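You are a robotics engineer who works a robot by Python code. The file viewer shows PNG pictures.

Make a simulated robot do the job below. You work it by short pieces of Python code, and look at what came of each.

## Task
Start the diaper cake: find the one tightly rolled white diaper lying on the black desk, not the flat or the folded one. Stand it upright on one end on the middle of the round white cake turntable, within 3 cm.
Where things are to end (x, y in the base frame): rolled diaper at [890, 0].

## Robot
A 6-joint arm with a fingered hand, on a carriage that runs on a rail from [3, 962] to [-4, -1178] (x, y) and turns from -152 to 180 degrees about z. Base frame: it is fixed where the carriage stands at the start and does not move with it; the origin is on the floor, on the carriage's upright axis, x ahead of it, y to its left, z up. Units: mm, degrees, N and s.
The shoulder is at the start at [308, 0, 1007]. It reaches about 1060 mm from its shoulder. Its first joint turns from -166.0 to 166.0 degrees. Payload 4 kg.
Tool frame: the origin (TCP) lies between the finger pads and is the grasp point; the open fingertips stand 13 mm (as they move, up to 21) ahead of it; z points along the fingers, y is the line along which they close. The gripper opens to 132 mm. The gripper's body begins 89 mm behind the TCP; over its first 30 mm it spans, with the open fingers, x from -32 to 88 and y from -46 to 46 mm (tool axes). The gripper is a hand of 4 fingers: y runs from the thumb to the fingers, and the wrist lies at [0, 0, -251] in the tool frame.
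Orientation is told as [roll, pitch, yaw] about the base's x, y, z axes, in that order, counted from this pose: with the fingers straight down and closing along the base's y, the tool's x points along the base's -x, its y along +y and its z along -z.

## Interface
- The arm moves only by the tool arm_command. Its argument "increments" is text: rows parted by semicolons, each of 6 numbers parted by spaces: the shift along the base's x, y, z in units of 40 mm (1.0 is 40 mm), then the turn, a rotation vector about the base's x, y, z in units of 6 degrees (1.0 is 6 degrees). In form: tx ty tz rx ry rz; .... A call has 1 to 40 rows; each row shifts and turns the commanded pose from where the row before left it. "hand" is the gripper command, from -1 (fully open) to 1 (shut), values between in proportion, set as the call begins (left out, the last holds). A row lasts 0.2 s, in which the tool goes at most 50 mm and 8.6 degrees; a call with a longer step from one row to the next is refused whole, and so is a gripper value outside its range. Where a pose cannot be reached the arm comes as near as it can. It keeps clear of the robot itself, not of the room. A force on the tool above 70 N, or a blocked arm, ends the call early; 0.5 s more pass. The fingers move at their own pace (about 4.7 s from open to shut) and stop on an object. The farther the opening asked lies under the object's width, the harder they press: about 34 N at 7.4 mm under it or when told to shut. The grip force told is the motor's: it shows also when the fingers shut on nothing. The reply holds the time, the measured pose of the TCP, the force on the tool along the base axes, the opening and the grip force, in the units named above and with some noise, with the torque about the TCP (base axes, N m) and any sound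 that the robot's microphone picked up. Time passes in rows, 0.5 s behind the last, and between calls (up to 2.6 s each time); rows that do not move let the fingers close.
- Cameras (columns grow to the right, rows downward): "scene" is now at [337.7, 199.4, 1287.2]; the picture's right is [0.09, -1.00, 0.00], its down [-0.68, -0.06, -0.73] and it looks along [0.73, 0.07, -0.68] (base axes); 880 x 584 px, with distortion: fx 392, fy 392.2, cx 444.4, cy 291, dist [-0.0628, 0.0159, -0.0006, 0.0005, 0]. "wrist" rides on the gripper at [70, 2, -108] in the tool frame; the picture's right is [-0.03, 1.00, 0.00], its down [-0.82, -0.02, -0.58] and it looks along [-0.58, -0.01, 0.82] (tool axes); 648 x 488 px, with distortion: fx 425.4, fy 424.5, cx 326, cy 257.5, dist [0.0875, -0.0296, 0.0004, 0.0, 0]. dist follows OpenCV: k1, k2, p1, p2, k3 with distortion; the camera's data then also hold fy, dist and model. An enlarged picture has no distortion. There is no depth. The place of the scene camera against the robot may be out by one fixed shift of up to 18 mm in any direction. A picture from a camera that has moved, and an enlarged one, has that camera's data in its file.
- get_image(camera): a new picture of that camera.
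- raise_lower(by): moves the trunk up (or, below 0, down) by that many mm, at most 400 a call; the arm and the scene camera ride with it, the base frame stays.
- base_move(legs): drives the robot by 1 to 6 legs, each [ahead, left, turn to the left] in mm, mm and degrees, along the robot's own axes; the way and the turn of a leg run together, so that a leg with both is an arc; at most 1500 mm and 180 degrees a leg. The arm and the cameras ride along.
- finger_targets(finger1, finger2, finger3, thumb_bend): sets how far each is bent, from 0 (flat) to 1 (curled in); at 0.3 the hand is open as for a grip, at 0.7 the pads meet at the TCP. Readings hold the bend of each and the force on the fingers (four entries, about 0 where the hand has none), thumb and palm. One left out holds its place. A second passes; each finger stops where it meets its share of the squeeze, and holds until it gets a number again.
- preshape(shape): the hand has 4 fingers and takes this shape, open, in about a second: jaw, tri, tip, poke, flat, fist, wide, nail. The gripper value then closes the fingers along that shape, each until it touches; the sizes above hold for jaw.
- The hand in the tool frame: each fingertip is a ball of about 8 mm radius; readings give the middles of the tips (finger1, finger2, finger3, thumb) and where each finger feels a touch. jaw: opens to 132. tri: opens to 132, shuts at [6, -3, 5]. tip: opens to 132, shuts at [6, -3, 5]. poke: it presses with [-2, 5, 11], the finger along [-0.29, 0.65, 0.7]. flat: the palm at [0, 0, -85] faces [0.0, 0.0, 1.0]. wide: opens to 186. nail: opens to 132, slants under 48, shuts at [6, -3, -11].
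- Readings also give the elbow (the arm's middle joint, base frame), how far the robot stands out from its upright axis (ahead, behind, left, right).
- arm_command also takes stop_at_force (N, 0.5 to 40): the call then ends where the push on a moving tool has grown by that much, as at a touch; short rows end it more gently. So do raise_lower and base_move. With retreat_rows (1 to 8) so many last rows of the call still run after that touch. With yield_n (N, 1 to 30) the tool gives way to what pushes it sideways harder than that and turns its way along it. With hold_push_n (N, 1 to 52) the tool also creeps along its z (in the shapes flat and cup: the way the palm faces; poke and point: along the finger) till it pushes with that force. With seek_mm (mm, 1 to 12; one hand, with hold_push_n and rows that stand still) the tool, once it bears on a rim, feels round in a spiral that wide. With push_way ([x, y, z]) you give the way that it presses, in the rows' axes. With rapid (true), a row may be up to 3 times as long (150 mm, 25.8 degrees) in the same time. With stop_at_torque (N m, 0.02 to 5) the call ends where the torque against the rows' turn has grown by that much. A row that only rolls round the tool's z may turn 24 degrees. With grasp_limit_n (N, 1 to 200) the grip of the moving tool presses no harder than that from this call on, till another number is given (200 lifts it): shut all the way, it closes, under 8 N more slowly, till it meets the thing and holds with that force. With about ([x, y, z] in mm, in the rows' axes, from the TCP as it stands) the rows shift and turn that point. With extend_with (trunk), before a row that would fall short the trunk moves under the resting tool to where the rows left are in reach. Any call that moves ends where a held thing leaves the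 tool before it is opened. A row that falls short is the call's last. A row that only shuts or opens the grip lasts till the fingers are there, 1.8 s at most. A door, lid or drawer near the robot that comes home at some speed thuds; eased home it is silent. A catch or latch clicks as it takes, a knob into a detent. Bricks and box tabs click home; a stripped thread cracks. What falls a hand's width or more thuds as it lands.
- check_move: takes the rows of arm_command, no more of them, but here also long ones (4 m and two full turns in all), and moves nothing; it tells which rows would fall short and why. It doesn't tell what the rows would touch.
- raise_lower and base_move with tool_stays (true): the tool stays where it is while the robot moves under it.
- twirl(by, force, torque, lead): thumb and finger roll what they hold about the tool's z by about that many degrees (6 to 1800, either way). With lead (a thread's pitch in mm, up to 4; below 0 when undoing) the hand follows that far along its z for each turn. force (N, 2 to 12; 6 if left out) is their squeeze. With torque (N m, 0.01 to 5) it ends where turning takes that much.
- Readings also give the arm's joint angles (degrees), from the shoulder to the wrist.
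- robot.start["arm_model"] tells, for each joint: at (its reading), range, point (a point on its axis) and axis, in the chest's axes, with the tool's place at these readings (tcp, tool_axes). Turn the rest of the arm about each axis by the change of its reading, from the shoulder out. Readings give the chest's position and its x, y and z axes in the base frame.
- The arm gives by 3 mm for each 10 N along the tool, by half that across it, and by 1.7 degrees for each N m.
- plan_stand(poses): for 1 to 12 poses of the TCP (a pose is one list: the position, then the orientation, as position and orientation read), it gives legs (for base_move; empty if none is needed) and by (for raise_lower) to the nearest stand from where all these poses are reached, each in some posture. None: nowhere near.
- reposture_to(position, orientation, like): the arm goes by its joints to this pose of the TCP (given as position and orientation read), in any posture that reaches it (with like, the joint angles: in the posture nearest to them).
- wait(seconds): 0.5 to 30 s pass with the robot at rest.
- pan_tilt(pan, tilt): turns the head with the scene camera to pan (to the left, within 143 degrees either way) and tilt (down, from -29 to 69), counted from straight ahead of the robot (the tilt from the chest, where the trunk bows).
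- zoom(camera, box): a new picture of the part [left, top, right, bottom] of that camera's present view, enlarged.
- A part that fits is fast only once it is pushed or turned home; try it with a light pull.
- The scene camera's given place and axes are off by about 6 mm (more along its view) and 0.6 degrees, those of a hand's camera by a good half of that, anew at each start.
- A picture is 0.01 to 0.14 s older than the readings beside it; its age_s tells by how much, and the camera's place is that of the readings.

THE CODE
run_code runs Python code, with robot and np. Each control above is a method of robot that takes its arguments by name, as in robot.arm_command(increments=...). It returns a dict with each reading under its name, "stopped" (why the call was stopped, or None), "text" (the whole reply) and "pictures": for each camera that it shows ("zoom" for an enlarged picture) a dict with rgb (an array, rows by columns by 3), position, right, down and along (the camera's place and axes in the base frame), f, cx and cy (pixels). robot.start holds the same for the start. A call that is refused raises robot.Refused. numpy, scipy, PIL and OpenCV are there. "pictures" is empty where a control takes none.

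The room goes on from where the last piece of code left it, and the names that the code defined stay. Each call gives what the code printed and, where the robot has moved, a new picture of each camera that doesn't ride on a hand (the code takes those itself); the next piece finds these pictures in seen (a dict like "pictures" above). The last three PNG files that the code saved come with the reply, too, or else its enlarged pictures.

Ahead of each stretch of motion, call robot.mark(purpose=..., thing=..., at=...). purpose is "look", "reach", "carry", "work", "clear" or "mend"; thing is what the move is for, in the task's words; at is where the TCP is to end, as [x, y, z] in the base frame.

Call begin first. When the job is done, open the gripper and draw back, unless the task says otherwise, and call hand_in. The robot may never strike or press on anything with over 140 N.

Request:
begin()

```text
The code runs in /workdir/runs/start0.
time_s: 0.0
position: [439.0, -317.0, 972.8]
orientation: [0.0, 0.0, 0.0]
force: [0.6, 0.0, -0.6]
moment: [0.02, -0.02, -0.02]
opening: 131.8
grip_force: 0.0
shape: jaw
bend: [0.3, 0.3, 0.3, 0.3]
finger forces: [0.1, 0.0, 0.0, 0.0, 0.0, 0.0]
fingertips: [[17.9, 73.9, 5.5], [-18.1, 74.5, 4.9], [-17.8, -74.4, 5.0], [17.6, -74.6, 4.9]]
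joint angles: [67.7, -1.9, 0.0, 131.1, 0.0, 50.8, -157.7]
elbow: [316.8, -24.7, 1434.5]
trunk travel left (down, up): [-322.0, 307.0]
robot x, y, heading: [1.5, -1.9, -0.0]
stands out: [493.0, 300.0, 1192.0, 1409.0]
chest position: [308.4, 0.2, 1005.9]
chest axes: [[1.0, 0.0, 0.0], [0.0, 1.0, 0.0], [0.0, 0.0, 1.0]]
head pan, tilt: [5.4, 43.1]
at 0 s; pictures: scene
```

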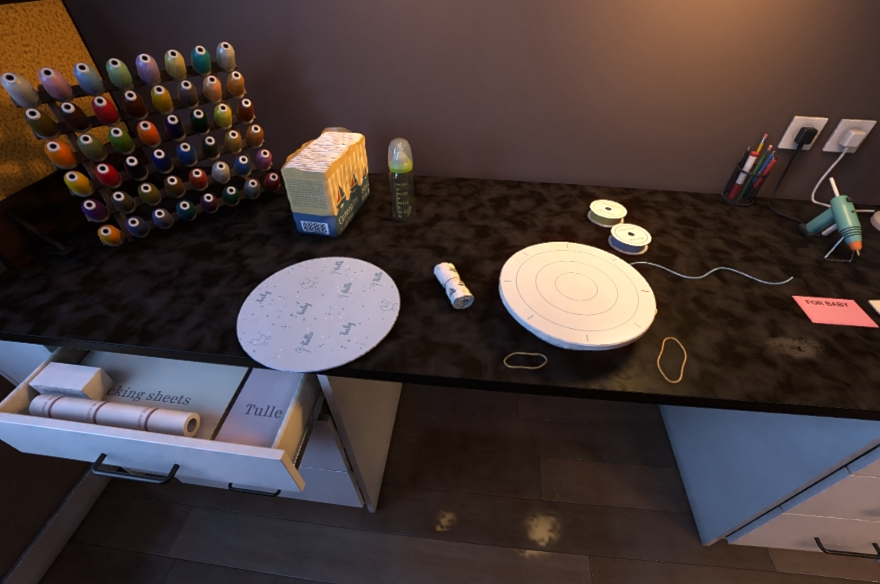

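```python
s=robot.start
print({k:v for k,v in s.items() if k not in('pictures','text')})
p=s['pictures']['scene']
print({k:v for k,v in p.items() if k!='rgb'})
from PIL import Image
z1=robot.zoom(camera='scene',box=[400,245,510,325])
z2=robot.zoom(camera='scene',box=[480,220,690,370])
w=robot.get_image(camera='wrist')
print(z1['pictures'].keys(), {k:v for k,v in z1['pictures']['zoom'].items() if k!='rgb'})
print({k:v for k,v in z2['pictures']['zoom'].items() if k!='rgb'})
print({k:v for k,v in w['pictures']['wrist'].items() if k!='rgb'})
Image.fromarray(z1['pictures']['zoom']['rgb']).save('z1.png')
Image.fromarray(z2['pictures']['zoom']['rgb']).save('z2.png')
Image.fromarray(w['pictures']['wrist']['rgb']).save('w.png')
```

```text
{'stopped': None, 'time_s': 0.0, 'position': [439.0, -317.0, 972.8], 'orientation': [0.0, 0.0, 0.0], 'force': [0.6, 0.0, -0.6], 'moment': [0.02, -0.02, -0.02], 'opening': 131.8, 'grip_force': 0.0, 'shape': 'jaw', 'bend': [0.3, 0.3, 0.3, 0.3], 'finger forces': [0.1, 0.0, 0.0, 0.0, 0.0, 0.0], 'fingertips': [[17.9, 73.9, 5.5], [-18.1, 74.5, 4.9], [-17.8, -74.4, 5.0], [17.6, -74.6, 4.9]], 'joint angles': [67.7, -1.9, 0.0, 131.1, 0.0, 50.8, -157.7], 'elbow': [316.8, -24.7, 1434.5], 'trunk travel left (down, up)': [-322.0, 307.0], 'robot x, y, heading': [1.5, -1.9, -0.0], 'stands out': [493.0, 300.0, 1192.0, 1409.0], 'chest position': [308.4, 0.2, 1005.9], 'chest axes': [[1.0, 0.0, 0.0], [0.0, 1.0, 0.0], [0.0, 0.0, 1.0]], 'head pan, tilt': [5.4, 43.1], 'arm_model': {'at': [67.71, -1.86, 0.0, 131.08, 0.0, 50.78, -157.71], 'range': [[-164.0, 164.0], [-84.0, 118.0], [0.0, 0.0], [2.0, 147.0], [-164.0, 164.0], [-115.0, 115.0], [-172.0, 172.0]], 'point': [[0.0, 0.0, -162.5], [0.0, 0.0, 0.0], [-1.6, 3.8, 127.1], [10.0, -24.3, 425.1], [54.9, -134.0, 380.0],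 [130.1, -317.2, 218.3], [130.1, -317.2, 148.3]], 'axis': [[0.0, 0.0, -1.0], [0.9253, 0.3793, 0.0], [0.0, 0.0, 0.0], [0.9253, 0.3793, 0.0], [0.2939, -0.7168, -0.6324], [0.9252, 0.3794, -0.0001], [-0.0001, 0.0001, -1.0]], 'slides': [False, False, False, False, False, False, False], 'tcp': [130.0, -317.2, -33.0], 'tool_axes': [[-1.0, -0.0001, 0.0001], [-0.0001, 1.0, 0.0001], [-0.0001, 0.0001, -1.0]]}}
{'position': array([ 337.7,  199.4, 1287.2]), 'right': array([ 0.0941, -0.9956,  0.    ]), 'down': array([-0.6801, -0.0643, -0.7303]), 'along': array([ 0.727 ,  0.0687, -0.6831]), 'f': 392.0, 'cx': 444.4, 'cy': 291.0, 'fy': 392.2, 'dist': array([-0.0628,  0.0159, -0.0006,  0.0005,  0.    ]), 'model': 'radial', 'age_s': 0.03}
dict_keys(['zoom']) {'position': array([ 337.7,  199.4, 1287.2]), 'right': array([ 0.0941, -0.9956,  0.    ]), 'down': array([-0.6801, -0.0643, -0.7303]), 'along': array([ 0.727 ,  0.0687, -0.6831]), 'f': 2838.4, 'cx': 362.9, 'cy': 333.6, 'age_s': 0.03}
{'position': array([ 337.7,  199.4, 1287.2]), 'right': array([ 0.0941, -0.9956,  0.    ]), 'down': array([-0.6801, -0.0643, -0.7303]), 'along': array([ 0.727 ,  0.0687, -0.6831]), 'f': 1479.9, 'cx': -102.5, 'cy': 274.0, 'age_s': 0.03}
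{'position': array([ 366.8, -315.7, 1082. ]), 'right': array([ 0.025 ,  0.9997, -0.0013]), 'down': array([ 0.8164, -0.0197,  0.577 ]), 'along': array([ 0.5768, -0.0155, -0.8167]), 'f': 425.4, 'cx': 326.0, 'cy': 257.5, 'fy': 424.5, 'dist': array([ 0.0875, -0.0296,  0.0004,  0.    ,  0.    ]), 'model': 'radial', 'age_s': 0.052}
at 0 s; pictures: z1.png, z2.png, w.png
```

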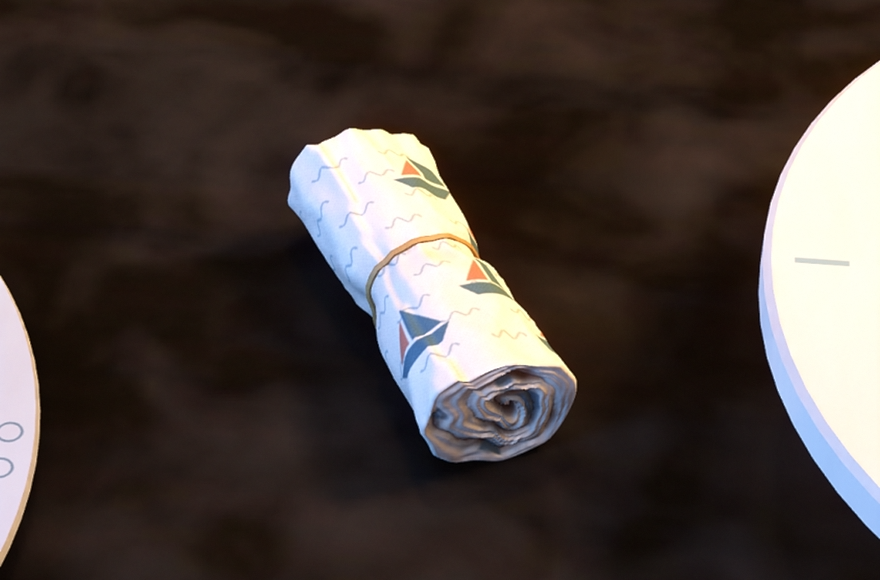

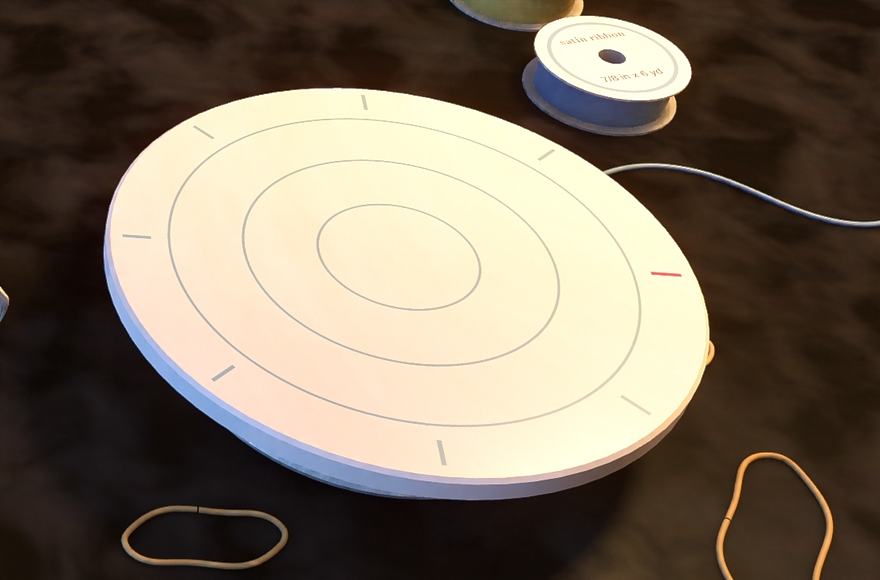

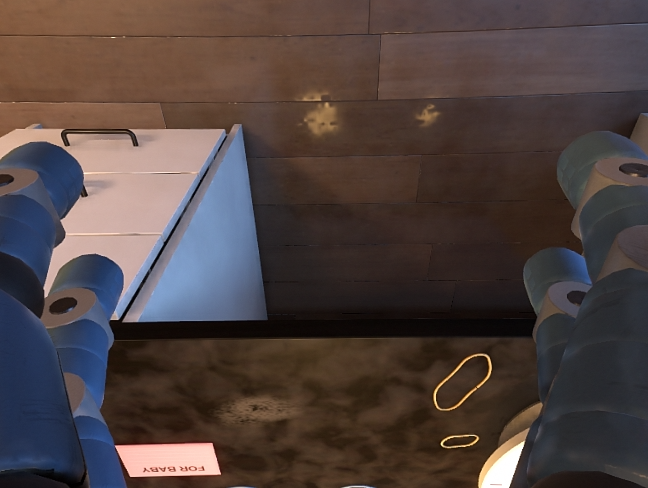

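```python
import cv2
def ray(c,u,v):
    fx=c['f']; fy=c.get('fy',fx)
    if 'dist' in c and c['dist'] is not None:
        K=np.array([[fx,0,c['cx']],[0,fy,c['cy']],[0,0,1]])
        x,y=cv2.undistortPoints(np.array([[[u,v]]],float),K,np.array(c['dist'],float))[0,0]
    else:
        x=(u-c['cx'])/fx;y=(v-c['cy'])/fy
    d=np.array(c['along'])+x*np.array(c['right'])+y*np.array(c['down'])
    return np.array(c['position'],float),d/np.linalg.norm(d)
def onz(c,u,v,z):
    o,d=ray(c,u,v);return o+d*(z-o[2])/d[2]
def tri(*rs):
    A=np.zeros((3,3));b=np.zeros(3)
    for o,d in rs:
        M=np.eye(3)-np.outer(d,d);A+=M;b+=M@o
    P=np.linalg.solve(A,b)
    return P,[np.linalg.norm(np.cross(P-o,d)) for o,d in rs]
def proj(c,P):
    q=np.array(P,float)-c['position'];x=q@c['right']/(q@c['along']);y=q@c['down']/(q@c['along'])
    if 'dist' in c:
        k1,k2,p1,p2,k3=c['dist'];r=x*x+y*y;g=1+k1*r+k2*r*r
        x,y=x*g+2*p1*x*y+p2*(r+2*x*x),y*g+p1*(r+2*y*y)+2*p2*x*y
    return np.array([c['cx']+c['f']*x,c['cy']+c.get('fy',c['f'])*y])
Z1=z1['pictures']['zoom'];Z2=z2['pictures']['zoom'];W0=w['pictures']['wrist'];S0=p
for z in (740,760,780,800,820,840): print(z,onz(Z2,398,256,z))
a=robot.zoom(camera='scene',box=[640,270,880,420])['pictures']['zoom']
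b=robot.zoom(camera='wrist',box=[380,320,580,470])['pictures']['zoom']
c=robot.zoom(camera='wrist',box=[90,340,290,488])['pictures']['zoom']
for n,i in zip('abc',(a,b,c)): Image.fromarray(i['rgb']).save(n+'.png')
```

```text
740 [960.28143501 -17.48460117 740.        ]
760 [937.5262656   -9.55753241 760.        ]
780 [914.77109619  -1.63046366 780.        ]
800 [892.01592678   6.2966051  800.        ]
820 [869.26075737  14.22367386 820.        ]
840 [846.50558797  22.15074261 840.        ]
at 0 s; pictures: a.png, b.png, c.png
```

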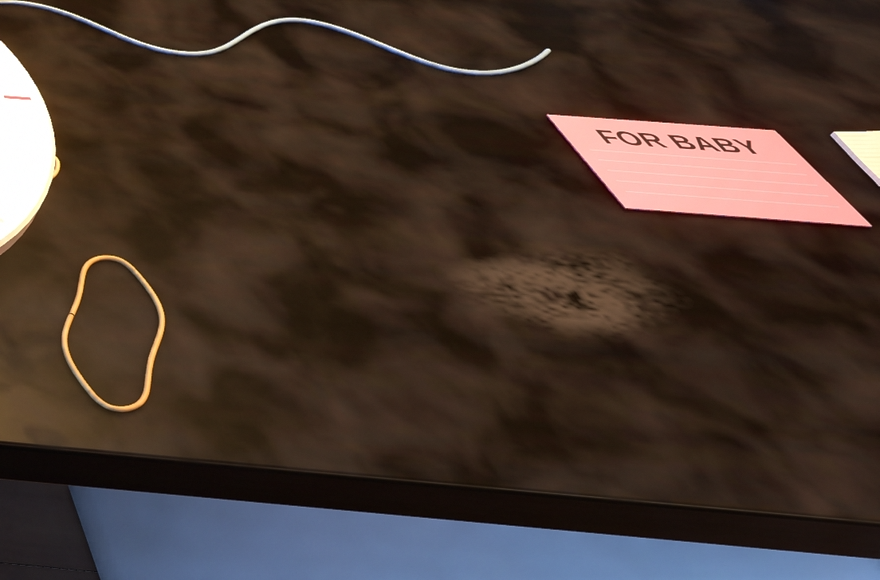

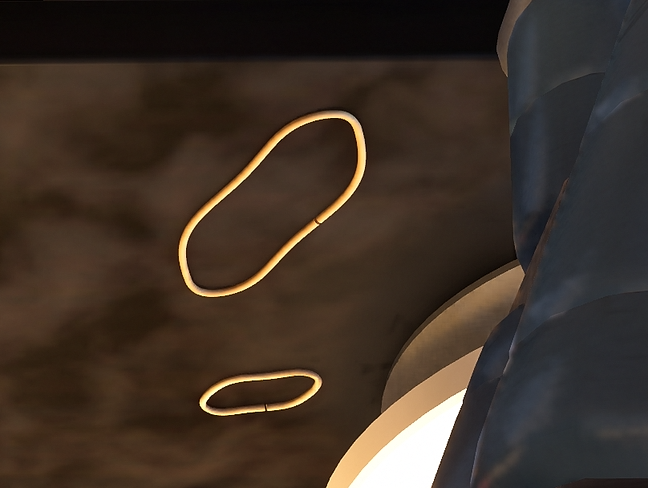

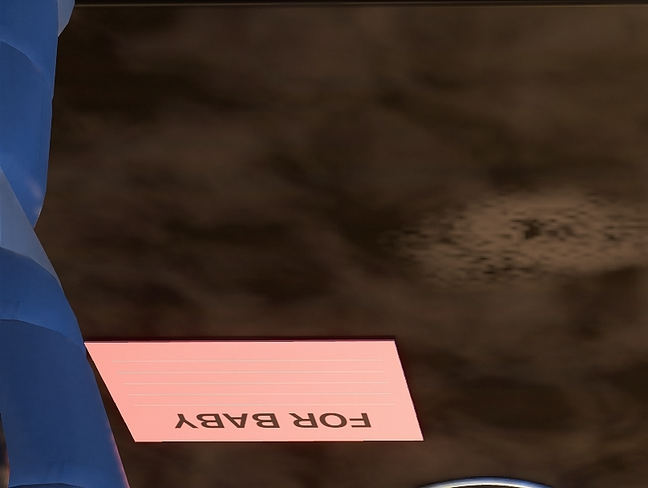

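```python
for pa,cam,pb in [((547,114),c,(423,440)),((776,130),c,(135,441)),((625,208),c,(394,340)),((871,226),c,(85,342)),((71,315),b,(318,221)),((573,298),c,(533,231))]:
    print(tri(ray(a,*pa),ray(cam,*pb)))
for zd in (720,730,740):
  for r in (22,):
    n=onz(Z1,502,413,zd+r); f=onz(Z1,358,175,zd+r)
    print(zd,n,f,np.linalg.norm(f-n),np.degrees(np.arctan2(*(f-n)[[1,0]])))
    print(' width',np.linalg.norm(onz(Z1,425,432,zd+r)-onz(Z1,577,385,zd+r)))
print([onz(Z2,*q,798).round() for q in [(108,240),(709,335),(365,90),(445,478),(318,243),(480,270)]])
```

```text
(array([ 981.70619395, -481.77200636,  742.02293232]), [np.float64(7.130218034219696), np.float64(7.13021803421994)])
(array([ 978.88091913, -610.05135102,  742.60976129]), [np.float64(7.06579433187341), np.float64(7.06579433187338)])
(array([ 905.23149344, -481.73982772,  741.12884432]), [np.float64(6.805395833108876), np.float64(6.805395833108719)])
(array([ 903.33117287, -610.27138386,  741.4077182 ]), [np.float64(6.89882006996731), np.float64(6.898820069967419)])
(array([ 796.69023122, -143.54034458,  741.96063532]), [np.float64(5.739793437629462), np.float64(5.739793437629637)])
(array([ 836.53405453, -416.1944471 ,  738.78514246]), [np.float64(6.46578266087675), np.float64(6.465782660876667)])
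720 [889.91924876 213.43469703 742.        ] [986.9209913  262.22350439 742.        ] 108.58031948013094 26.700949161613334
 width 46.01807163156587
730 [879.79050245 213.17727413 752.        ] [975.01304942 261.0712024  752.        ] 106.58875089098694 26.700949161613345
 width 45.17401309100159
740 [869.66175614 212.91985122 762.        ] [963.10510754 259.91890041 762.        ] 104.59718230184295 26.700949161613334
 width 44.329954550437286
[array([893., 147., 798.]), array([ 853., -130.,  798.]), array([1033.,    3.,  798.]), array([755.,   7., 798.]), array([900.,  43., 798.]), array([888., -33., 798.])]
at 0 s; pictures: none, as the robot has not moved
```

```python
from scipy.spatial.transform import Rotation as Rot, Slerp
from scipy.optimize import least_squares
R0=np.diag([-1.,1,-1])
def Rof(o): return Rot.from_euler('xyz',o,degrees=True)
am=s['arm_model'];chest=np.array(s['chest position'])
def fk(q):
    R=np.eye(3);t=np.zeros(3);pts=[]
    for i in range(7):
        ax=np.array(am['axis'][i]);pt=np.array(am['point'][i]);pts.append(R@pt+t+chest)
        if np.linalg.norm(ax)<.5: continue
        Ri=Rot.from_rotvec(ax/np.linalg.norm(ax)*np.radians(q[i]-am['at'][i])).as_matrix()
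        t=R@(pt-Ri@pt)+t;R=R@Ri
    return R@np.array(am['tcp'])+t+chest,R@np.array(am['tool_axes']).T,pts
def ik(P,Rr,q0):
    def f(q):
        p_,R_,_=fk(q);return np.r_[p_-P,300*Rot.from_matrix(R_@(Rr.as_matrix()@R0).T).as_rotvec(),q[2]]
    r=least_squares(f,q0);return r.x,np.linalg.norm(r.fun)
def seg(P0,Ra,P1,Rb,n):
    sl=Slerp([0,1],Rot.concatenate([Ra,Rb]))
    return [(np.array(P0)+(np.array(P1)-np.array(P0))*u,sl(u)) for u in np.linspace(0,1,n+1)[1:]]
Rg=Rof([0,-10,26.7]);Pg=np.array([914,231,769.])
q=np.array(s['joint angles'])
for P,Rr in seg(s['position'],Rof([0,0,0]),Pg+[-18,-9,110],Rg,6)+[(Pg,Rg)]:
    q,e=ik(P,Rr,q);print(P.round(),q.round(),round(e,1))
qg=q.copy()
for phi in (80,95,110,130):
    q=qg.copy();Rp=Rof([0,80,phi]);print('phi',phi,np.degrees((Rp*Rg.inv()).magnitude()))
    for P,Rr in seg(Pg+[0,0,110],Rg,[890,0,885],Rp,6)+[(np.array([890,0,853.]),Rp)]:
        q,e=ik(P,Rr,q);print(P.round(),q.round(),round(e,1),fk(q)[2][5].round(),fk(q)[2][3].round())
```

```text
[ 515. -227.  957.] [  49.   -6.    0.  138.    2.   47. -145.] 0.0
[ 591. -137.  942.] [  28.   -4.    0.  139.    4.   42. -129.] 0.0
[668. -48. 926.] [   9.    3.   -0.  135.    4.   38. -116.] 0.0
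[744.  42. 910.] [  -4.   12.   -0.  126.    4.   36. -106.] 0.0
[820. 132. 895.] [ -14.   23.   -0.  113.    3.   37. -100.] 0.0
[896. 222. 879.] [-20.  34.  -0.  96.   2.  40. -98.] 0.0
[914. 231. 769.] [-20.  45.   0.  94.   2.  31. -98.] 0.0
phi 80 101.60640508968103
[910. 192. 880.] [ -20.   41.    0.   83.   -8.   60. -100.] 0.0 [ 911.  225. 1129.] [ 595.  107. 1302.]
[906. 154. 881.] [ -21.   46.    0.   75.  -17.   74. -104.] 0.0 [ 938.  241. 1115.] [ 618.  118. 1273.]
[902. 116. 882.] [ -21.   51.   -0.   70.  -26.   86. -110.] 0.0 [ 956.  255. 1084.] [ 637.  130. 1244.]
[898.  77. 883.] [ -22.   55.   -0.   69.  -36.   94. -116.] 0.0 [ 961.  263. 1040.] [ 651.  138. 1217.]
[894.  39. 884.] [ -22.   58.    0.   72.  -48.   99. -122.] 0.0 [953. 260. 987.] [ 662.  143. 1196.]
[890.   0. 885.] [ -21.   60.   -0.   77.  -59.  102. -126.] 0.0 [933. 244. 929.] [ 670.  141. 1181.]
[890.   0. 853.] [ -21.   64.    0.   76.  -59.  101. -124.] 0.0 [933. 244. 897.] [ 679.  145. 1158.]
phi 95 108.36845797685528
[910. 192. 880.] [ -21.   40.    0.   84.  -10.   58. -100.] 0.0 [ 903.  229. 1128.] [ 591.  109. 1305.]
[906. 154. 881.] [ -22.   44.    0.   79.  -20.   71. -105.] 0.0 [ 921.  250. 1113.] [ 608.  122. 1283.]
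[902. 116. 882.] [ -23.   48.   -0.   77.  -31.   80. -111.] 0.0 [ 927.  267. 1081.] [ 622.  135. 1261.]
[898.  77. 883.] [ -24.   51.    0.   78.  -43.   86. -116.] 0.0 [ 920.  274. 1037.] [ 631.  145. 1243.]
[894.  39. 884.] [ -24.   53.    0.   84.  -56.   89. -120.] 0.0 [900. 269. 984.] [ 638.  150. 1230.]
[890.   0. 885.] [ -24.   55.    0.   91.  -69.   92. -122.] 0.0 [868. 247. 929.] [ 646.  149. 1218.]
[890.   0. 853.] [ -24.   58.   -0.   90.  -69.   91. -120.] 0.0 [868. 247. 897.] [ 657.  154. 1196.]
phi 110 116.21013949100852
[910. 192. 880.] [ -22.   39.   -0.   85.  -12.   56. -100.] 0.0 [ 895.  233. 1128.] [ 587.  111. 1309.]
[906. 154. 881.] [ -23.   42.   -0.   82.  -24.   66. -105.] 0.0 [ 903.  256. 1111.] [ 598.  125. 1292.]
[902. 116. 882.] [ -25.   45.   -0.   83.  -37.   73. -110.] 0.0 [ 896.  273. 1078.] [ 605.  138. 1278.]
[898.  77. 883.] [ -26.   47.    0.   88.  -51.   77. -114.] 0.0 [ 877.  278. 1033.] [ 610.  148. 1268.]
[894.  39. 884.] [ -26.   48.   -0.   95.  -65.   80. -116.] 0.0 [845. 265. 981.] [ 615.  152. 1259.]
[890.   0. 885.] [ -25.   50.   -0.  105.  -81.   83. -116.] 0.0 [805. 233. 929.] [ 625.  148. 1250.]
[890.   0. 853.] [ -25.   53.    0.  103.  -81.   83. -113.] 0.0 [805. 233. 897.] [ 638.  155. 1227.]
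phi 130 127.95372730766348
[910. 192. 880.] [ -22.   38.   -0.   88.  -15.   53. -100.] 0.0 [ 883.  237. 1126.] [ 580.  112. 1314.]
[906. 154. 881.] [ -25.   40.   -0.   88.  -30.   60. -104.] 0.0 [ 876.  260. 1107.] [ 583.  126. 1306.]
[902. 116. 882.] [ -27.   41.   -0.   92.  -46.   64. -107.] 0.0 [ 853.  273. 1072.] [ 584.  138. 1300.]
[898.  77. 883.] [ -28.   42.    0.  100.  -63.   66. -108.] 0.0 [ 819.  268. 1026.] [ 584.  145. 1296.]
[894.  39. 884.] [ -27.   43.   -0.  110.  -82.   70. -107.] 0.0 [776. 241. 976.] [ 590.  145. 1291.]
[890.   0. 885.] [ -24.   44.    0.  120. -103.   76. -105.] 0.0 [731. 190. 929.] [ 605.  133. 1281.]
[890.   0. 853.] [ -24.   49.   -0.  119. -103.   77. -102.] 0.0 [731. 190. 897.] [ 623.  141. 1256.]
at 0 s; pictures: none, as the robot has not moved
```

```python
print('bottle',onz(S0,402,216,741),'box',onz(S0,330,238,741))
cur={'P':np.array(s['position'],float),'R':Rof(s['orientation'])}
def ease(n):
    u=np.linspace(0,1,n+1)[1:];return (1-np.cos(np.pi*u))/2
def line(P1,R1,n,P0=None,Ra=None):
    P0=cur['P'] if P0 is None else np.array(P0,float);Ra=cur['R'] if Ra is None else Ra
    sl=Slerp([0,1],Rot.concatenate([Ra,R1]))
    return [(P0+(np.array(P1)-P0)*u,sl(min(u,1))) for u in ease(n)]
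def rows(path):
    P,R=cur['P'],cur['R'];out=[]
    for P1,R1 in path:
        out.append(' '.join('%.4f'%v for v in np.r_[(P1-P)/40,np.degrees((R1*R.inv()).as_rotvec())/6]));P,R=P1,R1
    return '; '.join(out)
def go(path,**k):
    r=robot.arm_command(increments=rows(path),**k)
    if r['stopped']: cur['P']=np.array(r['position'],float);cur['R']=Rof(r['orientation'])
    else: cur['P'],cur['R']=np.array(path[-1][0],float),path[-1][1]
    print(r['text']);return r
zt=Rg.as_matrix()@R0[:,2]
Ppre=Pg-90*zt
robot.mark(purpose='reach',thing='rolled diaper',at=Pg.tolist())
r=go(line(Ppre,Rg,25),hand=-0.3)
print(r['pictures'].keys())
W1=robot.get_image(camera='wrist')['pictures']['wrist']
Image.fromarray(W1['rgb']).resize((1296,976),Image.LANCZOS).save('w1.png')
print({k:v for k,v in W1.items() if k!='rgb'})
```

```text
bottle [1189.7970835   389.54577474  741.        ] box [1078.51243778  545.52766428  741.        ]
time_s: 5.3
position: [898.0, 224.5, 857.8]
orientation: [-0.1, -9.7, 26.4]
force: [0.5, 0.1, -0.6]
moment: [0.0, -0.02, 0.0]
opening: 84.3
grip_force: 0.0
shape: jaw
bend: [0.44, 0.44, 0.44, 0.45]
finger forces: [0.0, 0.1, 0.0, 0.0, 0.0, 0.0]
fingertips: [[18.7, 51.0, 5.3], [-17.5, 51.0, 4.6], [-18.4, -50.0, 5.4], [17.6, -51.0, 4.5]]
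joint angles: [-20.5, 36.1, 0.0, 95.6, 1.5, 38.6, -97.1]
elbow: [575.1, 99.5, 1325.6]
joints allow a turn about the tool's z of: [270.0, -70.0]
trunk travel left (down, up): [-322.0, 307.0]
robot x, y, heading: [1.5, -1.9, -0.0]
stands out: [952.0, 300.0, 1192.0, 1409.0]
chest position: [308.4, 0.2, 1005.9]
chest axes: [[1.0, 0.0, 0.0], [0.0, 1.0, 0.0], [0.0, 0.0, 1.0]]
head pan, tilt: [5.4, 43.1]
dict_keys([])
{'position': array([817.8, 188.2, 952.4]), 'right': array([-0.4238,  0.9058,  0.0019]), 'down': array([0.6409, 0.2984, 0.7073]), 'along': array([ 0.6401,  0.301 , -0.7069]), 'f': 425.4, 'cx': 326.0, 'cy': 257.5, 'fy': 424.5, 'dist': array([ 0.0875, -0.0296,  0.0004,  0.    ,  0.    ]), 'model': 'radial', 'age_s': 0.043}
at 5 s; pictures: scene, w1.png
```

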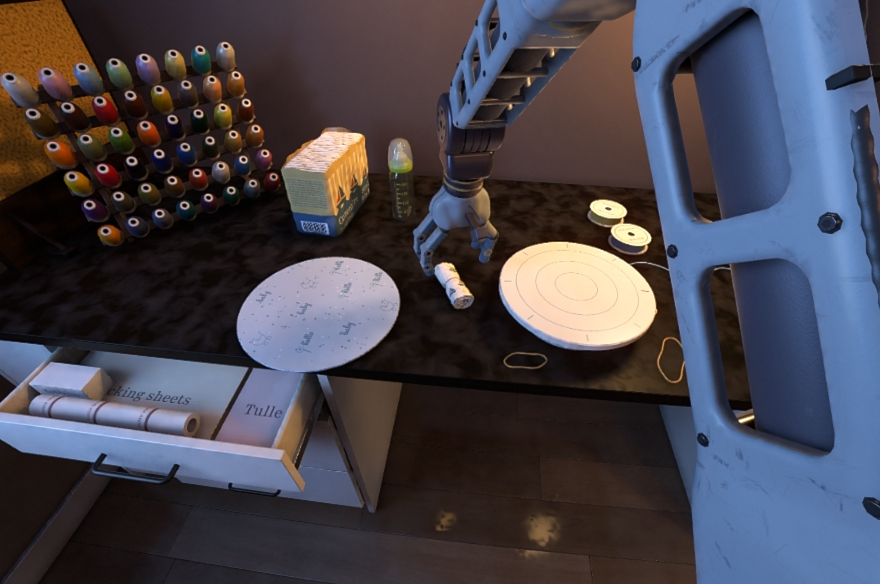

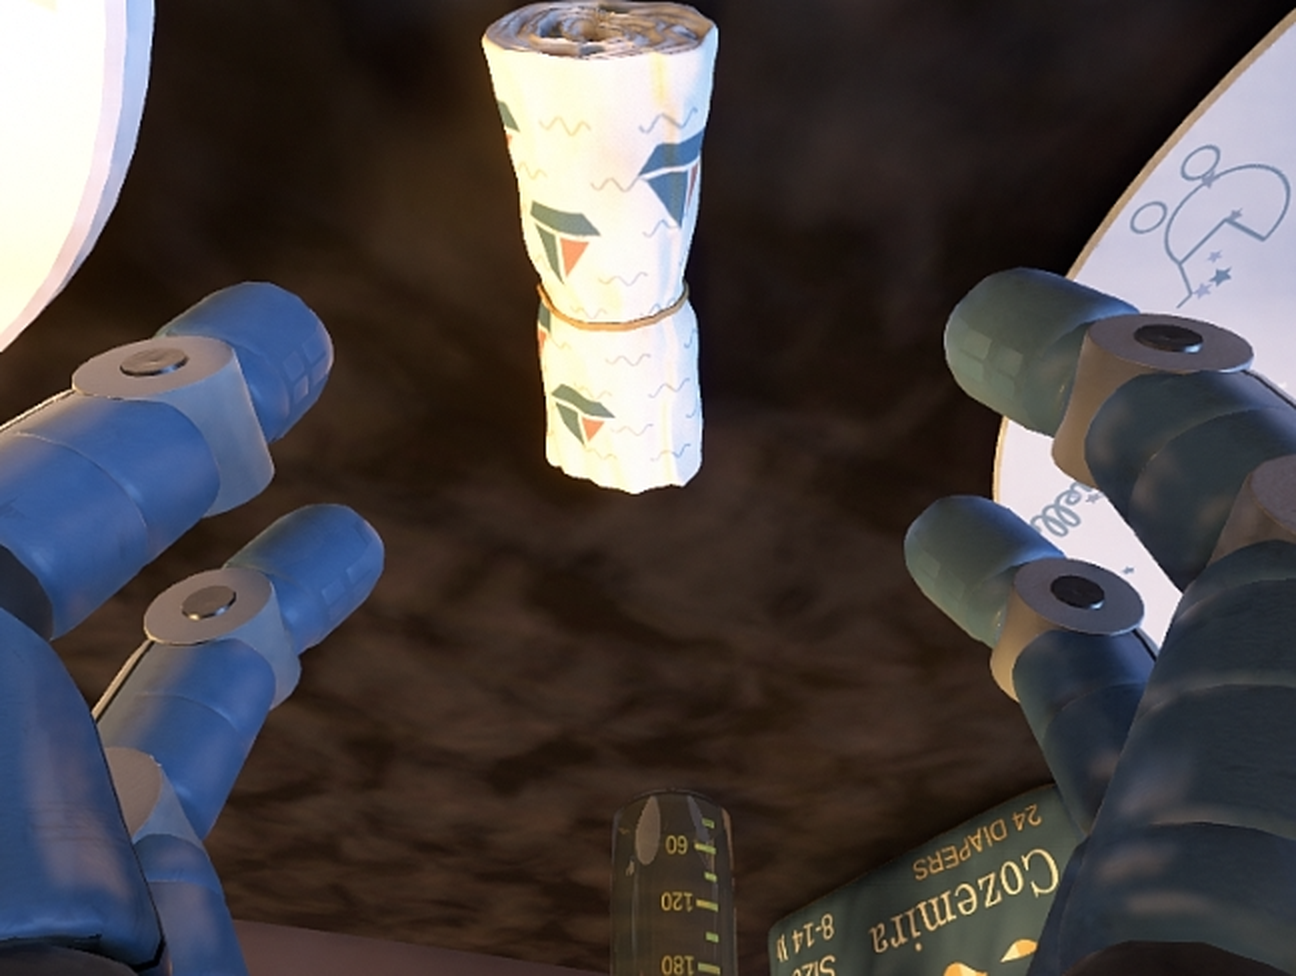

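```python
r1=r
d=robot.zoom(camera='scene',box=[385,215,535,315])['pictures']['zoom']
e_=robot.zoom(camera='wrist',box=[140,0,480,256])['pictures']['zoom']
from PIL import ImageDraw
im=Image.fromarray(d['rgb']).resize((d['rgb'].shape[1]*2,d['rgb'].shape[0]*2),Image.LANCZOS);dr=ImageDraw.Draw(im)
Rt=Rof(r['orientation']).as_matrix()@R0
for t in r['fingertips']:
    u=proj(d,np.array(r['position'])+Rt@t)*2;print(u);dr.ellipse([u[0]-3,u[1]-3,u[0]+3,u[1]+3],fill='red')
im.save('d.png')
Image.fromarray(e_['rgb']).resize((e_['rgb'].shape[1]*2,e_['rgb'].shape[0]*2),Image.LANCZOS).save('e.png')
Image.fromarray(Z1['rgb'][100:500,250:650]).resize((1200,1200),Image.LANCZOS).save('f.png')
```

```text
[608.1249947  621.57951998]
[528.45040206 450.66367005]
[1117.67866671  311.5690048 ]
[1217.29395611  462.7508867 ]
at 5 s; pictures: d.png, e.png, f.png
```

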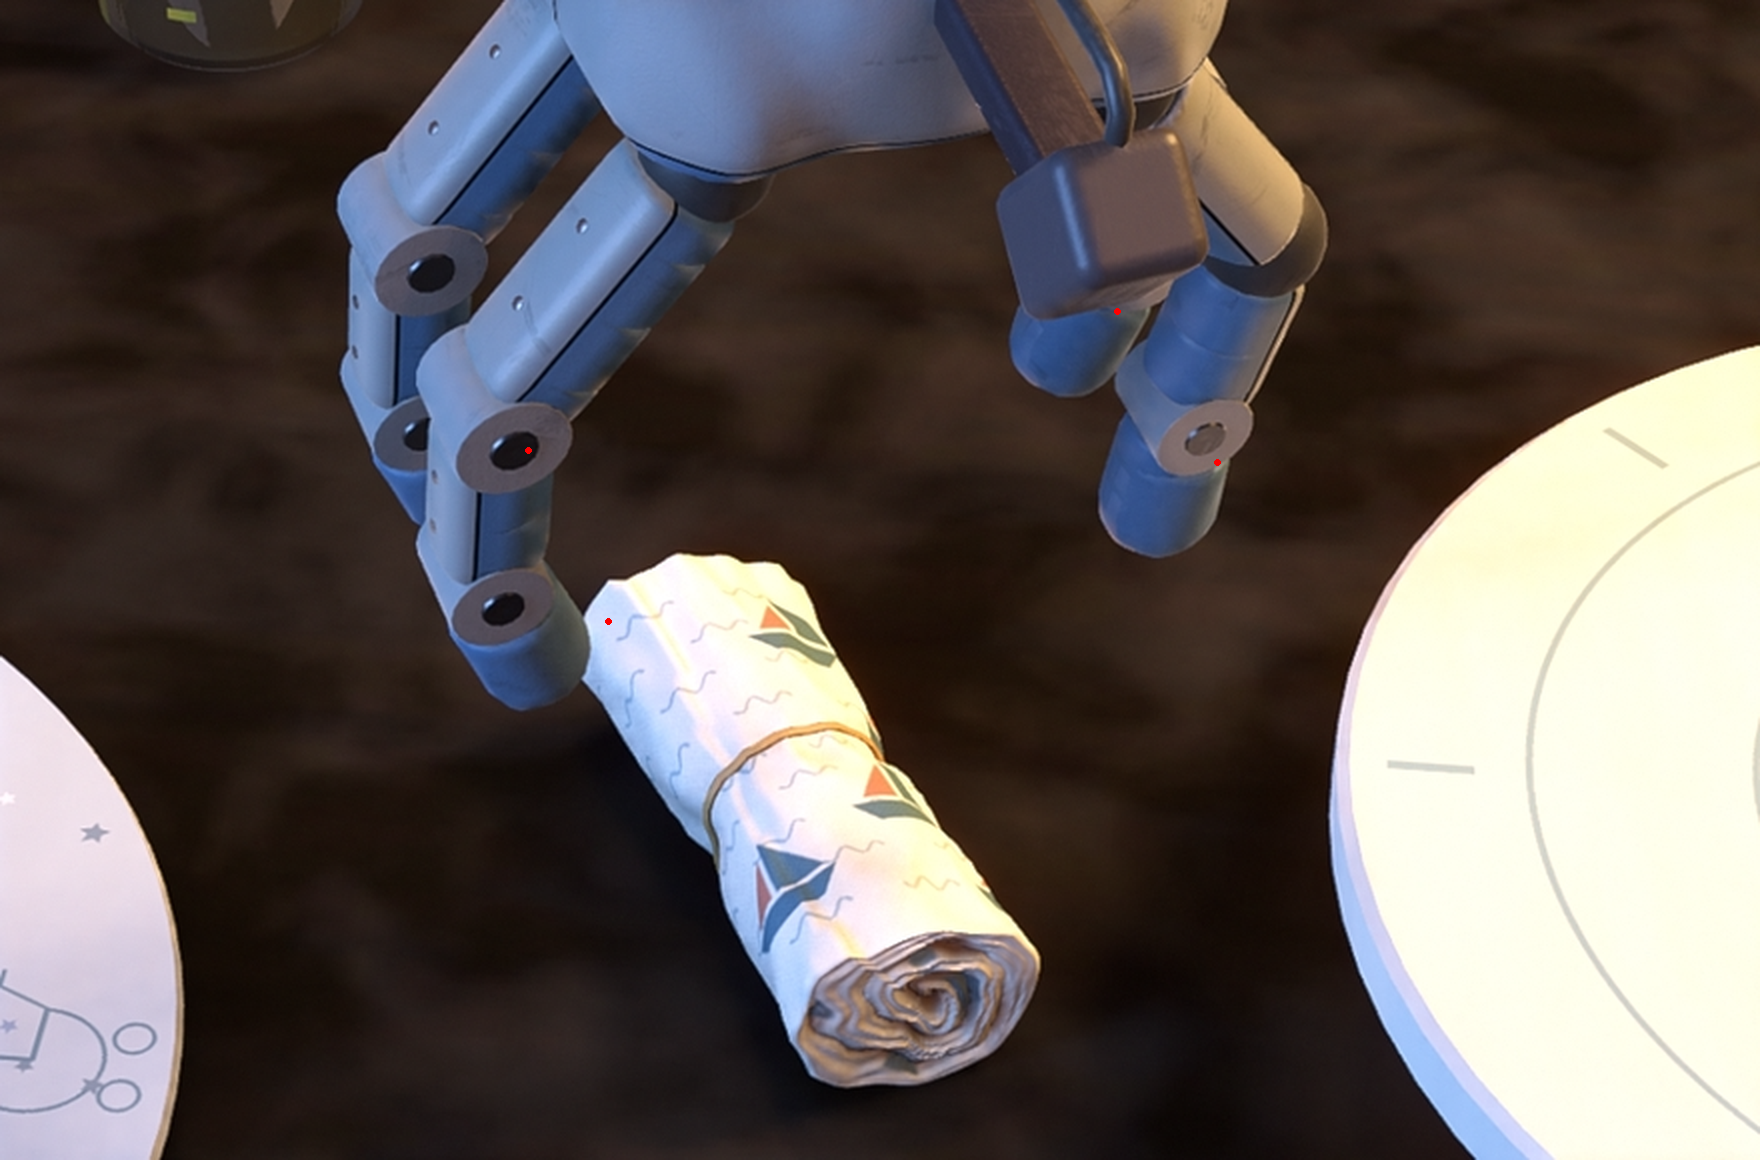

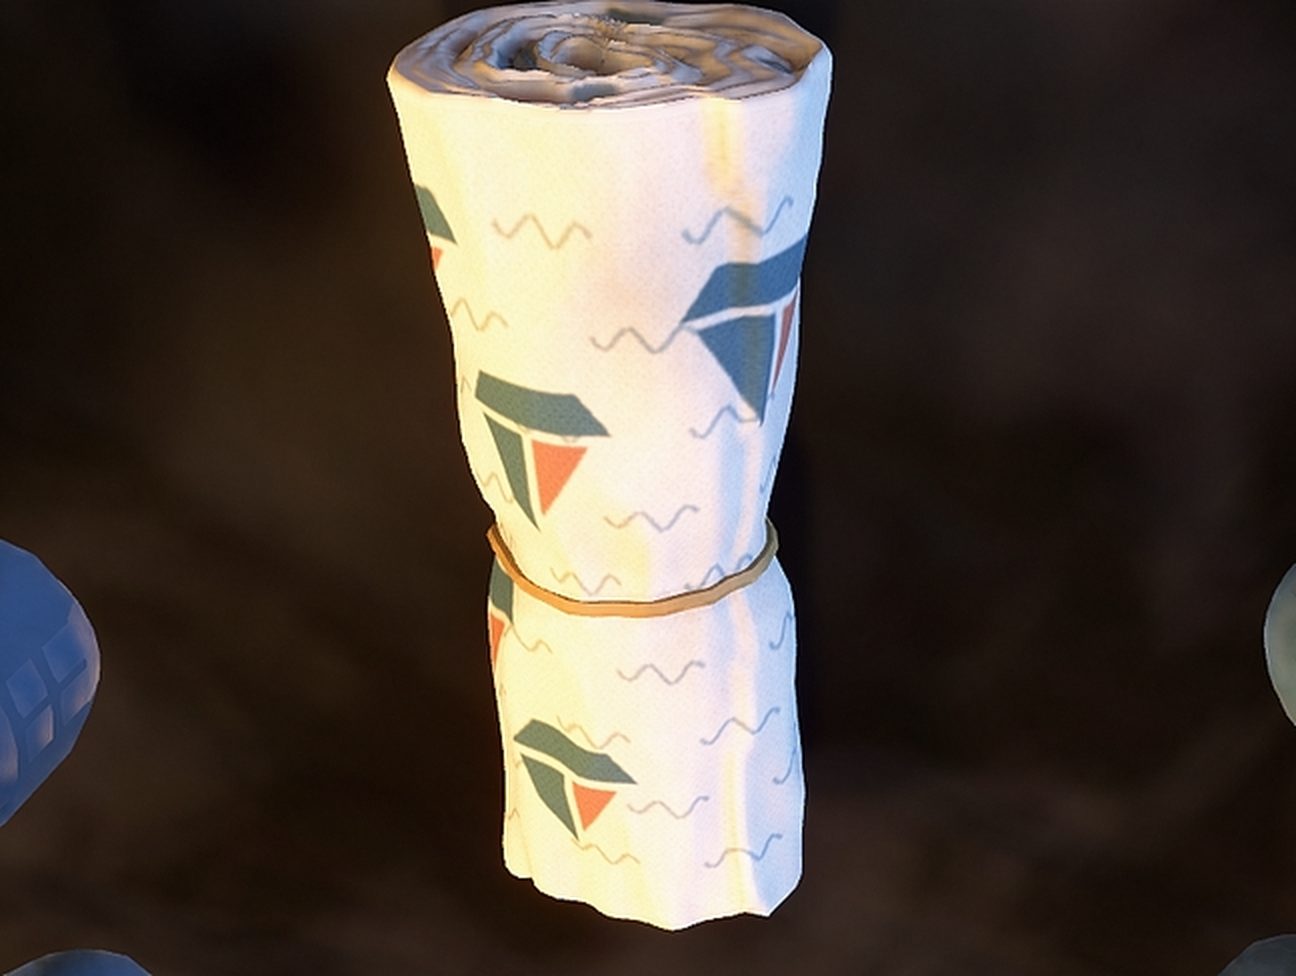

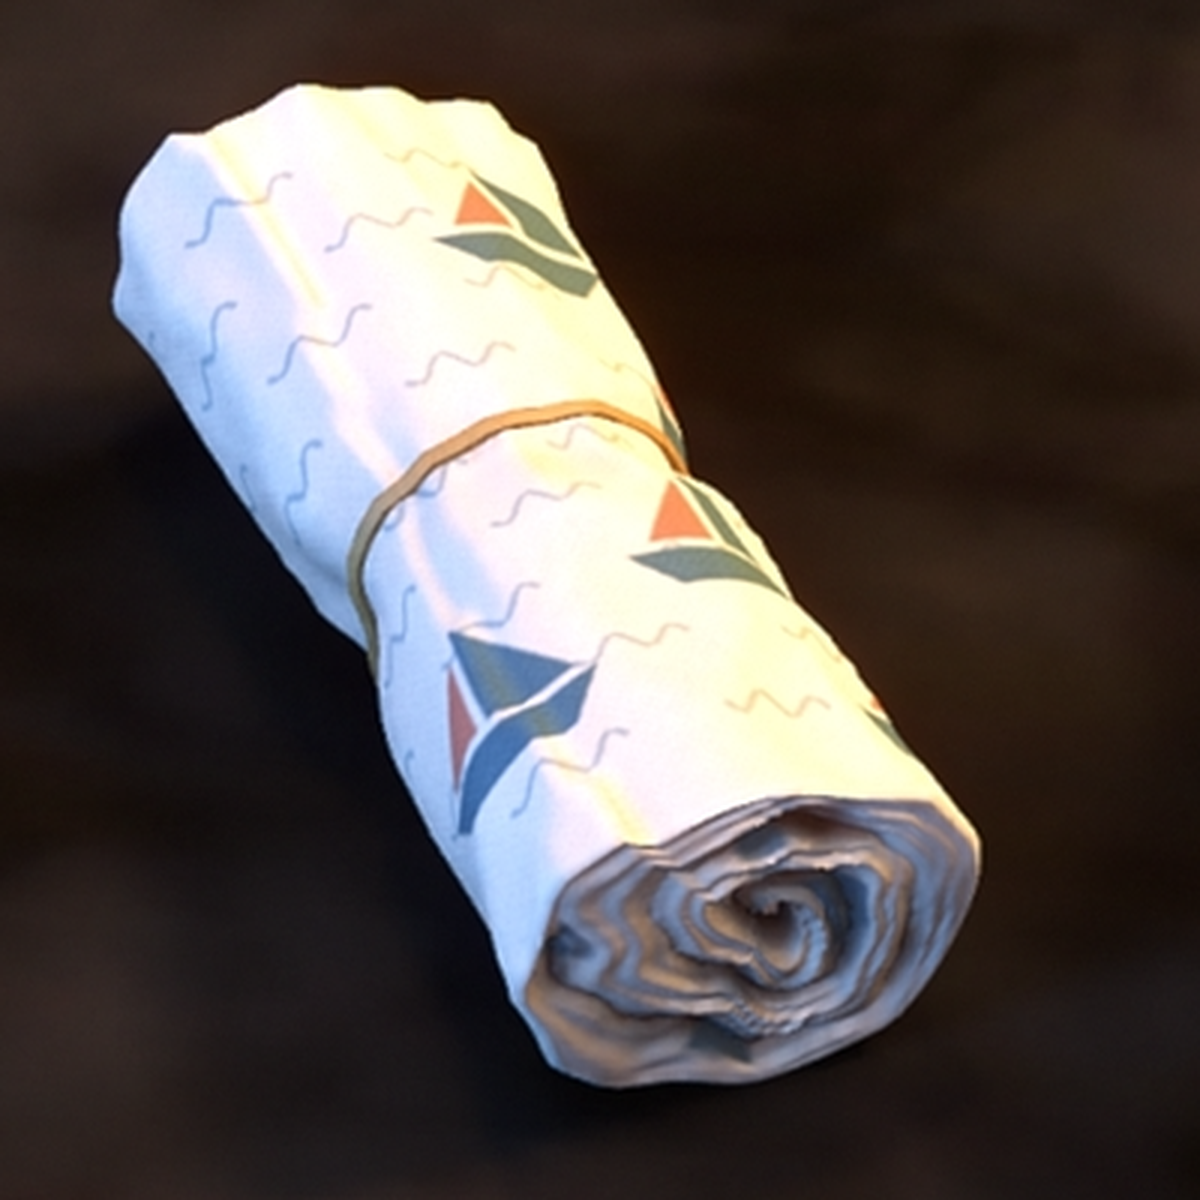

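```python
def corrS(c,x):
    c=dict(c);R=Rot.from_rotvec(np.radians(x[3:6])).as_matrix();c['position']=c['position']+x[:3]
    for k in('right','down','along'):c[k]=R@c[k]
    return c
def corrW(c,x):
    c=dict(c);B=np.c_[c['right'],c['down'],c['along']];R=Rot.from_rotvec(B@np.radians(x[9:12])).as_matrix();c['position']=c['position']+B@x[6:9]
    for k in('right','down','along'):c[k]=R@c[k]
    return c
desk=[((547,114),c,(423,440)),((776,130),c,(135,441)),((625,208),c,(394,340)),((871,226),c,(85,342)),((71,315),b,(318,221))]
rollp=[((435,239),(636,783)),((470,180),(583,833)),((630,557),(611,436)),((673,483),(544,515)),((449,631),(762,423)),((598,665),(680,322)),((640,846),(712,98)),((298,85),(673,930)),((170,134),(768,915))]
tips=[np.array(r1['position'])+Rt@t for t in [[18,50.7,5],[-18,50.7,5],[-18,-50.7,5],[18,-50.7,5]]]
def off(rr,P):
    o,dd=rr;v=P-o;return v-dd*(v@dd)
def allp(x):
    out=[]
    for pa,cam,pb in desk: out.append((ray(corrS(a,x),*pa),ray(corrW(cam,x),*pb)))
    for pf,pe in rollp: out.append((ray(corrS(Z1,x),250+pf[0]/3,100+pf[1]/3),ray(corrW(e_,x),pe[0]/2,pe[1]/2)))
    return out
def res(x):
    R=[x[:3]/9,x[3:6]/.5,x[6:9]/3,x[9:12]/.35]
    for i,(ra,rb) in enumerate(allp(x)):
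        P,_=tri(ra,rb);R.append(off(ra,P)/(1.0 if i<5 else .5))
    for i,uv in((0,(541,660)),(2,(1060,348)),(3,(1152,507))): R.append(off(ray(corrS(d,x),uv[0]/2,uv[1]/2),tips[i])/1.5)
    for i,uv in((0,(1005,335)),(1,(950,545)),(2,(338,553)),(3,(275,345))): R.append(off(ray(corrW(W1,x),uv[0]/2,uv[1]/2),tips[i])/2)
    P=onz(corrS(Z2,x),398,256,x[12]);R.append((P[:2]-[890,0])/3)
    return np.concatenate(R)
sol=least_squares(res,np.r_[np.zeros(12),799]);X=sol.x;print(X.round(2),sol.cost)
for ra,rb in allp(X):
    P,er=tri(ra,rb);print(P.round(1),round(er[0],2))
E=corrW(e_,X)
for z in (760,765,770):
    pts=[onz(E,u/2,v/2,z) for u,v in((387,72),(832,52),(503,850),(803,850),(487,535),(778,535))]
    n=(pts[0]+pts[1])/2;f=(pts[2]+pts[3])/2;m=(pts[4]+pts[5])/2
    print(z,n.round(1),m.round(1),f.round(1),np.linalg.norm(f-n).round(1),np.degrees(np.arctan2(*(f-n)[[1,0]])).round(1),np.linalg.norm(pts[0]-pts[1]).round(1),np.linalg.norm(pts[2]-pts[3]).round(1))
print(tri(ray(corrS(Z1,X),250+752/3,100+942/3),ray(E,610/2,55/2)))
```

```text
[ 5.0300e+00 -7.7800e+00  1.8200e+00 -3.2000e-01 -2.0000e-01  4.0000e-02
  7.6000e-01  1.7800e+00  1.8900e+00  9.0000e-02  0.0000e+00 -2.0000e-02
  8.1277e+02] 2.1317518448905957
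[ 978.5 -481.2  750.8] 0.23
[ 977.1 -608.8  750.9] 0.13
[ 902.2 -480.7  750.4] 0.08
[ 901.6 -608.4  750.2] 0.14
[ 793.7 -147.6  751.3] 0.26
[940.1 236.7 789.8] 0.02
[953.3 234.6 786.2] 0.12
[898.7 216.  789.6] 0.04
[911.6 213.1 787.2] 0.17
[892.9 231.2 784.5] 0.14
[884.6 217.6 789.4] 0.06
[865.3 212.3 786.6] 0.32
[961.5 251.4 789.5] 0.05
[954.9 262.7 788. ] 0.04
760 [874.  204.1 760. ] [924.6 228.6 760. ] [973.1 252.9 760. ] 110.5 26.2 47.5 46.2
765 [872.6 203.7 765. ] [921.9 227.6 765. ] [969.1 251.2 765. ] 107.6 26.2 46.3 45.0
770 [871.2 203.3 770. ] [919.2 226.6 770. ] [965.1 249.6 770. ] 104.7 26.2 45.1 43.8
(array([870.04723815, 202.9429852 , 771.58590657]), [np.float64(0.15927884176234164), np.float64(0.15927884176236803)])
at 5 s; pictures: none, as the robot has not moved
```

```python
Rg=Rof([0,-10,26.3]);Pg=np.array([915.6,225.2,772.5])
robot.mark(purpose='reach',thing='rolled diaper',at=Pg.tolist())
r=go(line(Pg,Rg,9),hand=-0.08)
if not r['stopped'] and abs(r['force'][2])<4:
    r=go([(Pg,Rg)]*4,hand=1,grasp_limit_n=12)
W2=robot.get_image(camera='wrist')['pictures']['wrist']
Image.fromarray(W2['rgb']).resize((1296,976),Image.LANCZOS).save('w2.png')
```

```text
time_s: 7.5
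position: [913.6, 223.6, 774.3]
orientation: [0.0, -9.8, 26.4]
force: [0.2, 0.1, -0.6]
moment: [0.0, -0.08, -0.01]
opening: 70.8
grip_force: 0.0
shape: jaw
bend: [0.49, 0.49, 0.48, 0.48]
finger forces: [0.0, 0.0, 0.1, 0.0, 0.0, 0.0]
fingertips: [[19.2, 43.3, 5.1], [-17.9, 42.5, 4.7], [-18.1, -43.1, 4.7], [18.2, -44.7, 5.5]]
joint angles: [-20.0, 44.8, 0.0, 94.2, 2.0, 31.3, -98.1]
elbow: [614.4, 111.1, 1278.9]
joints allow a turn about the tool's z of: [270.0, -70.0]
trunk travel left (down, up): [-322.0, 307.0]
robot x, y, heading: [1.5, -1.9, -0.0]
stands out: [966.0, 300.0, 1192.0, 1409.0]
chest position: [308.4, 0.2, 1005.9]
chest axes: [[1.0, 0.0, 0.0], [0.0, 1.0, 0.0], [0.0, 0.0, 1.0]]
head pan, tilt: [5.4, 43.1]
time_s: 11.1
position: [913.6, 223.6, 774.4]
orientation: [-0.1, -9.8, 26.5]
force: [-0.6, 0.0, 0.4]
mean force: [0.1, -0.03, 0.1]
moment: [0.01, 0.04, 0.0]
opening: 22.3
grip_force: 12.0
shape: jaw
bend: [0.65, 0.65, 0.65, 0.63]
finger forces: [0.0, 0.0, 0.1, 0.0, 0.0, 0.0]
fingertips: [[18.2, 17.2, 3.4], [-17.9, 16.6, 4.1], [-18.1, -17.5, 4.7], [18.9, -16.8, 3.4]]
joint angles: [-20.0, 44.8, 0.0, 94.2, 2.0, 31.3, -98.1]
elbow: [614.8, 113.1, 1279.8]
joints allow a turn about the tool's z of: [270.0, -70.0]
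trunk travel left (down, up): [-322.0, 307.0]
robot x, y, heading: [1.5, -1.9, -0.0]
stands out: [959.0, 300.0, 1192.0, 1409.0]
chest position: [308.4, 0.2, 1005.9]
chest axes: [[1.0, 0.0, 0.0], [0.0, 1.0, 0.0], [0.0, 0.0, 1.0]]
head pan, tilt: [5.4, 43.1]
at 11 s; pictures: scene, w2.png
```

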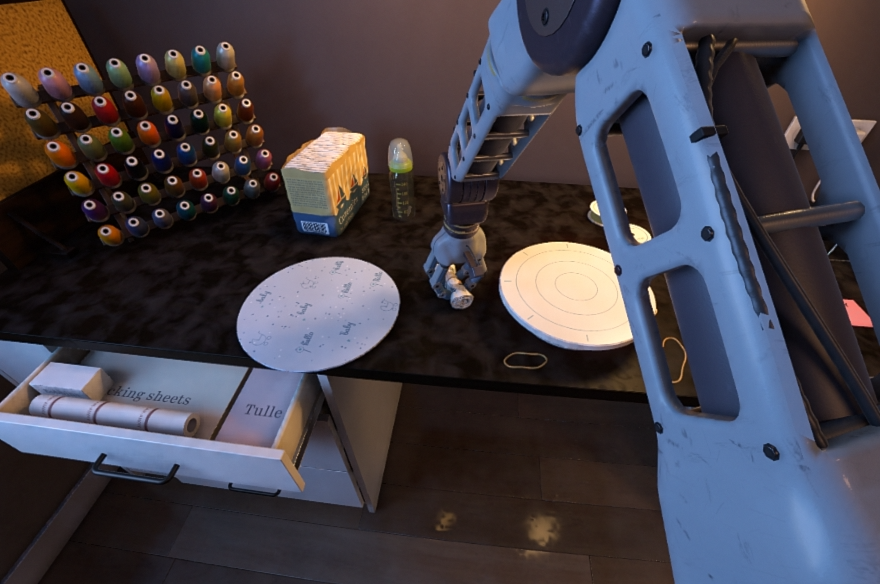

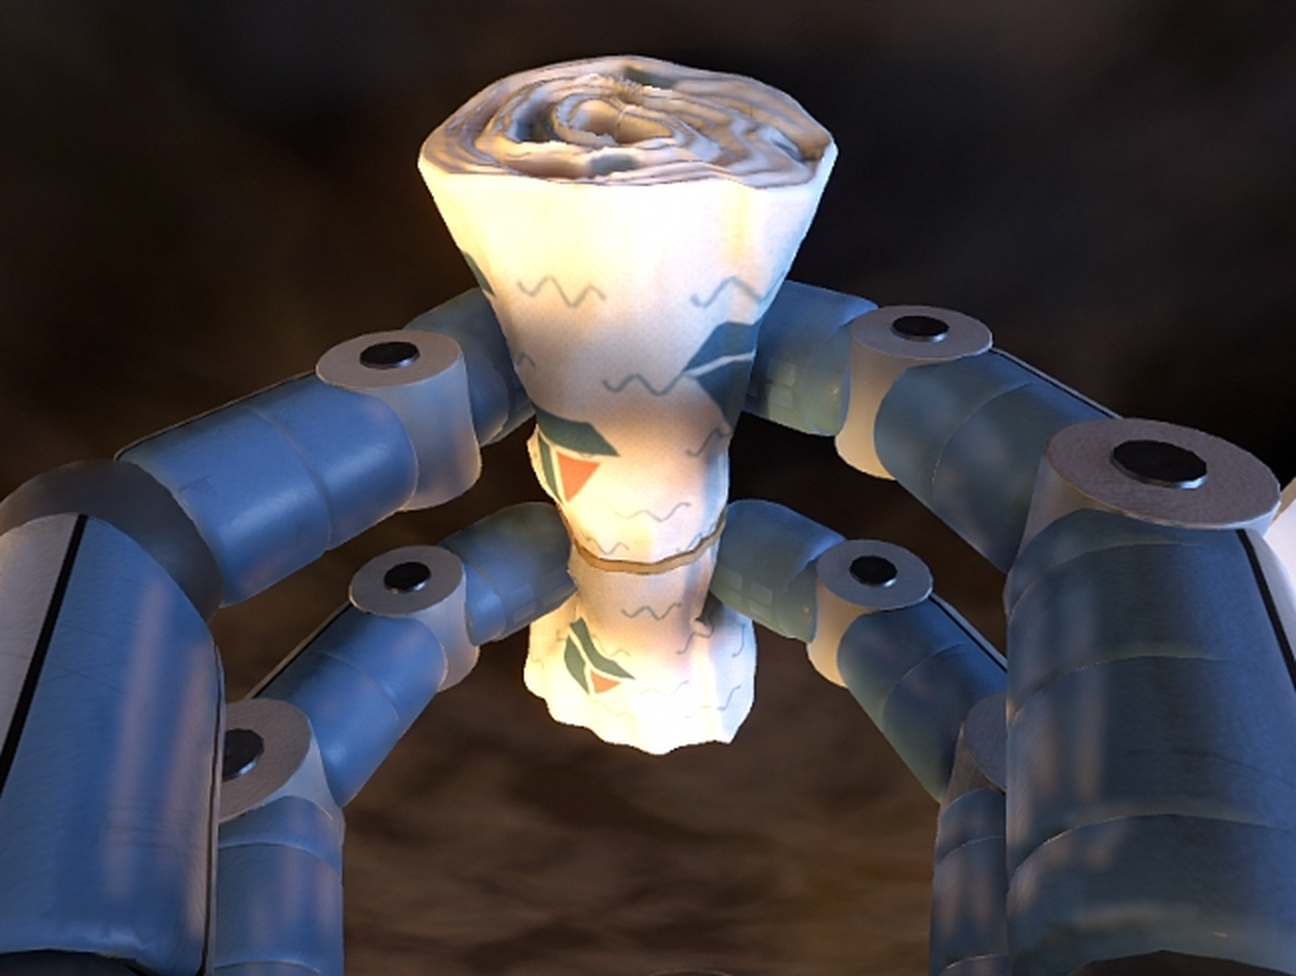

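```python
r2=r
g=robot.zoom(camera='scene',box=[400,245,510,325]);print(g['text'])
G=g['pictures']['zoom'];Image.fromarray(G['rgb']).save('g.png')
```

```text
7.24 times; it has an f, cx and cy of its own
at 11 s; pictures: g.png
```

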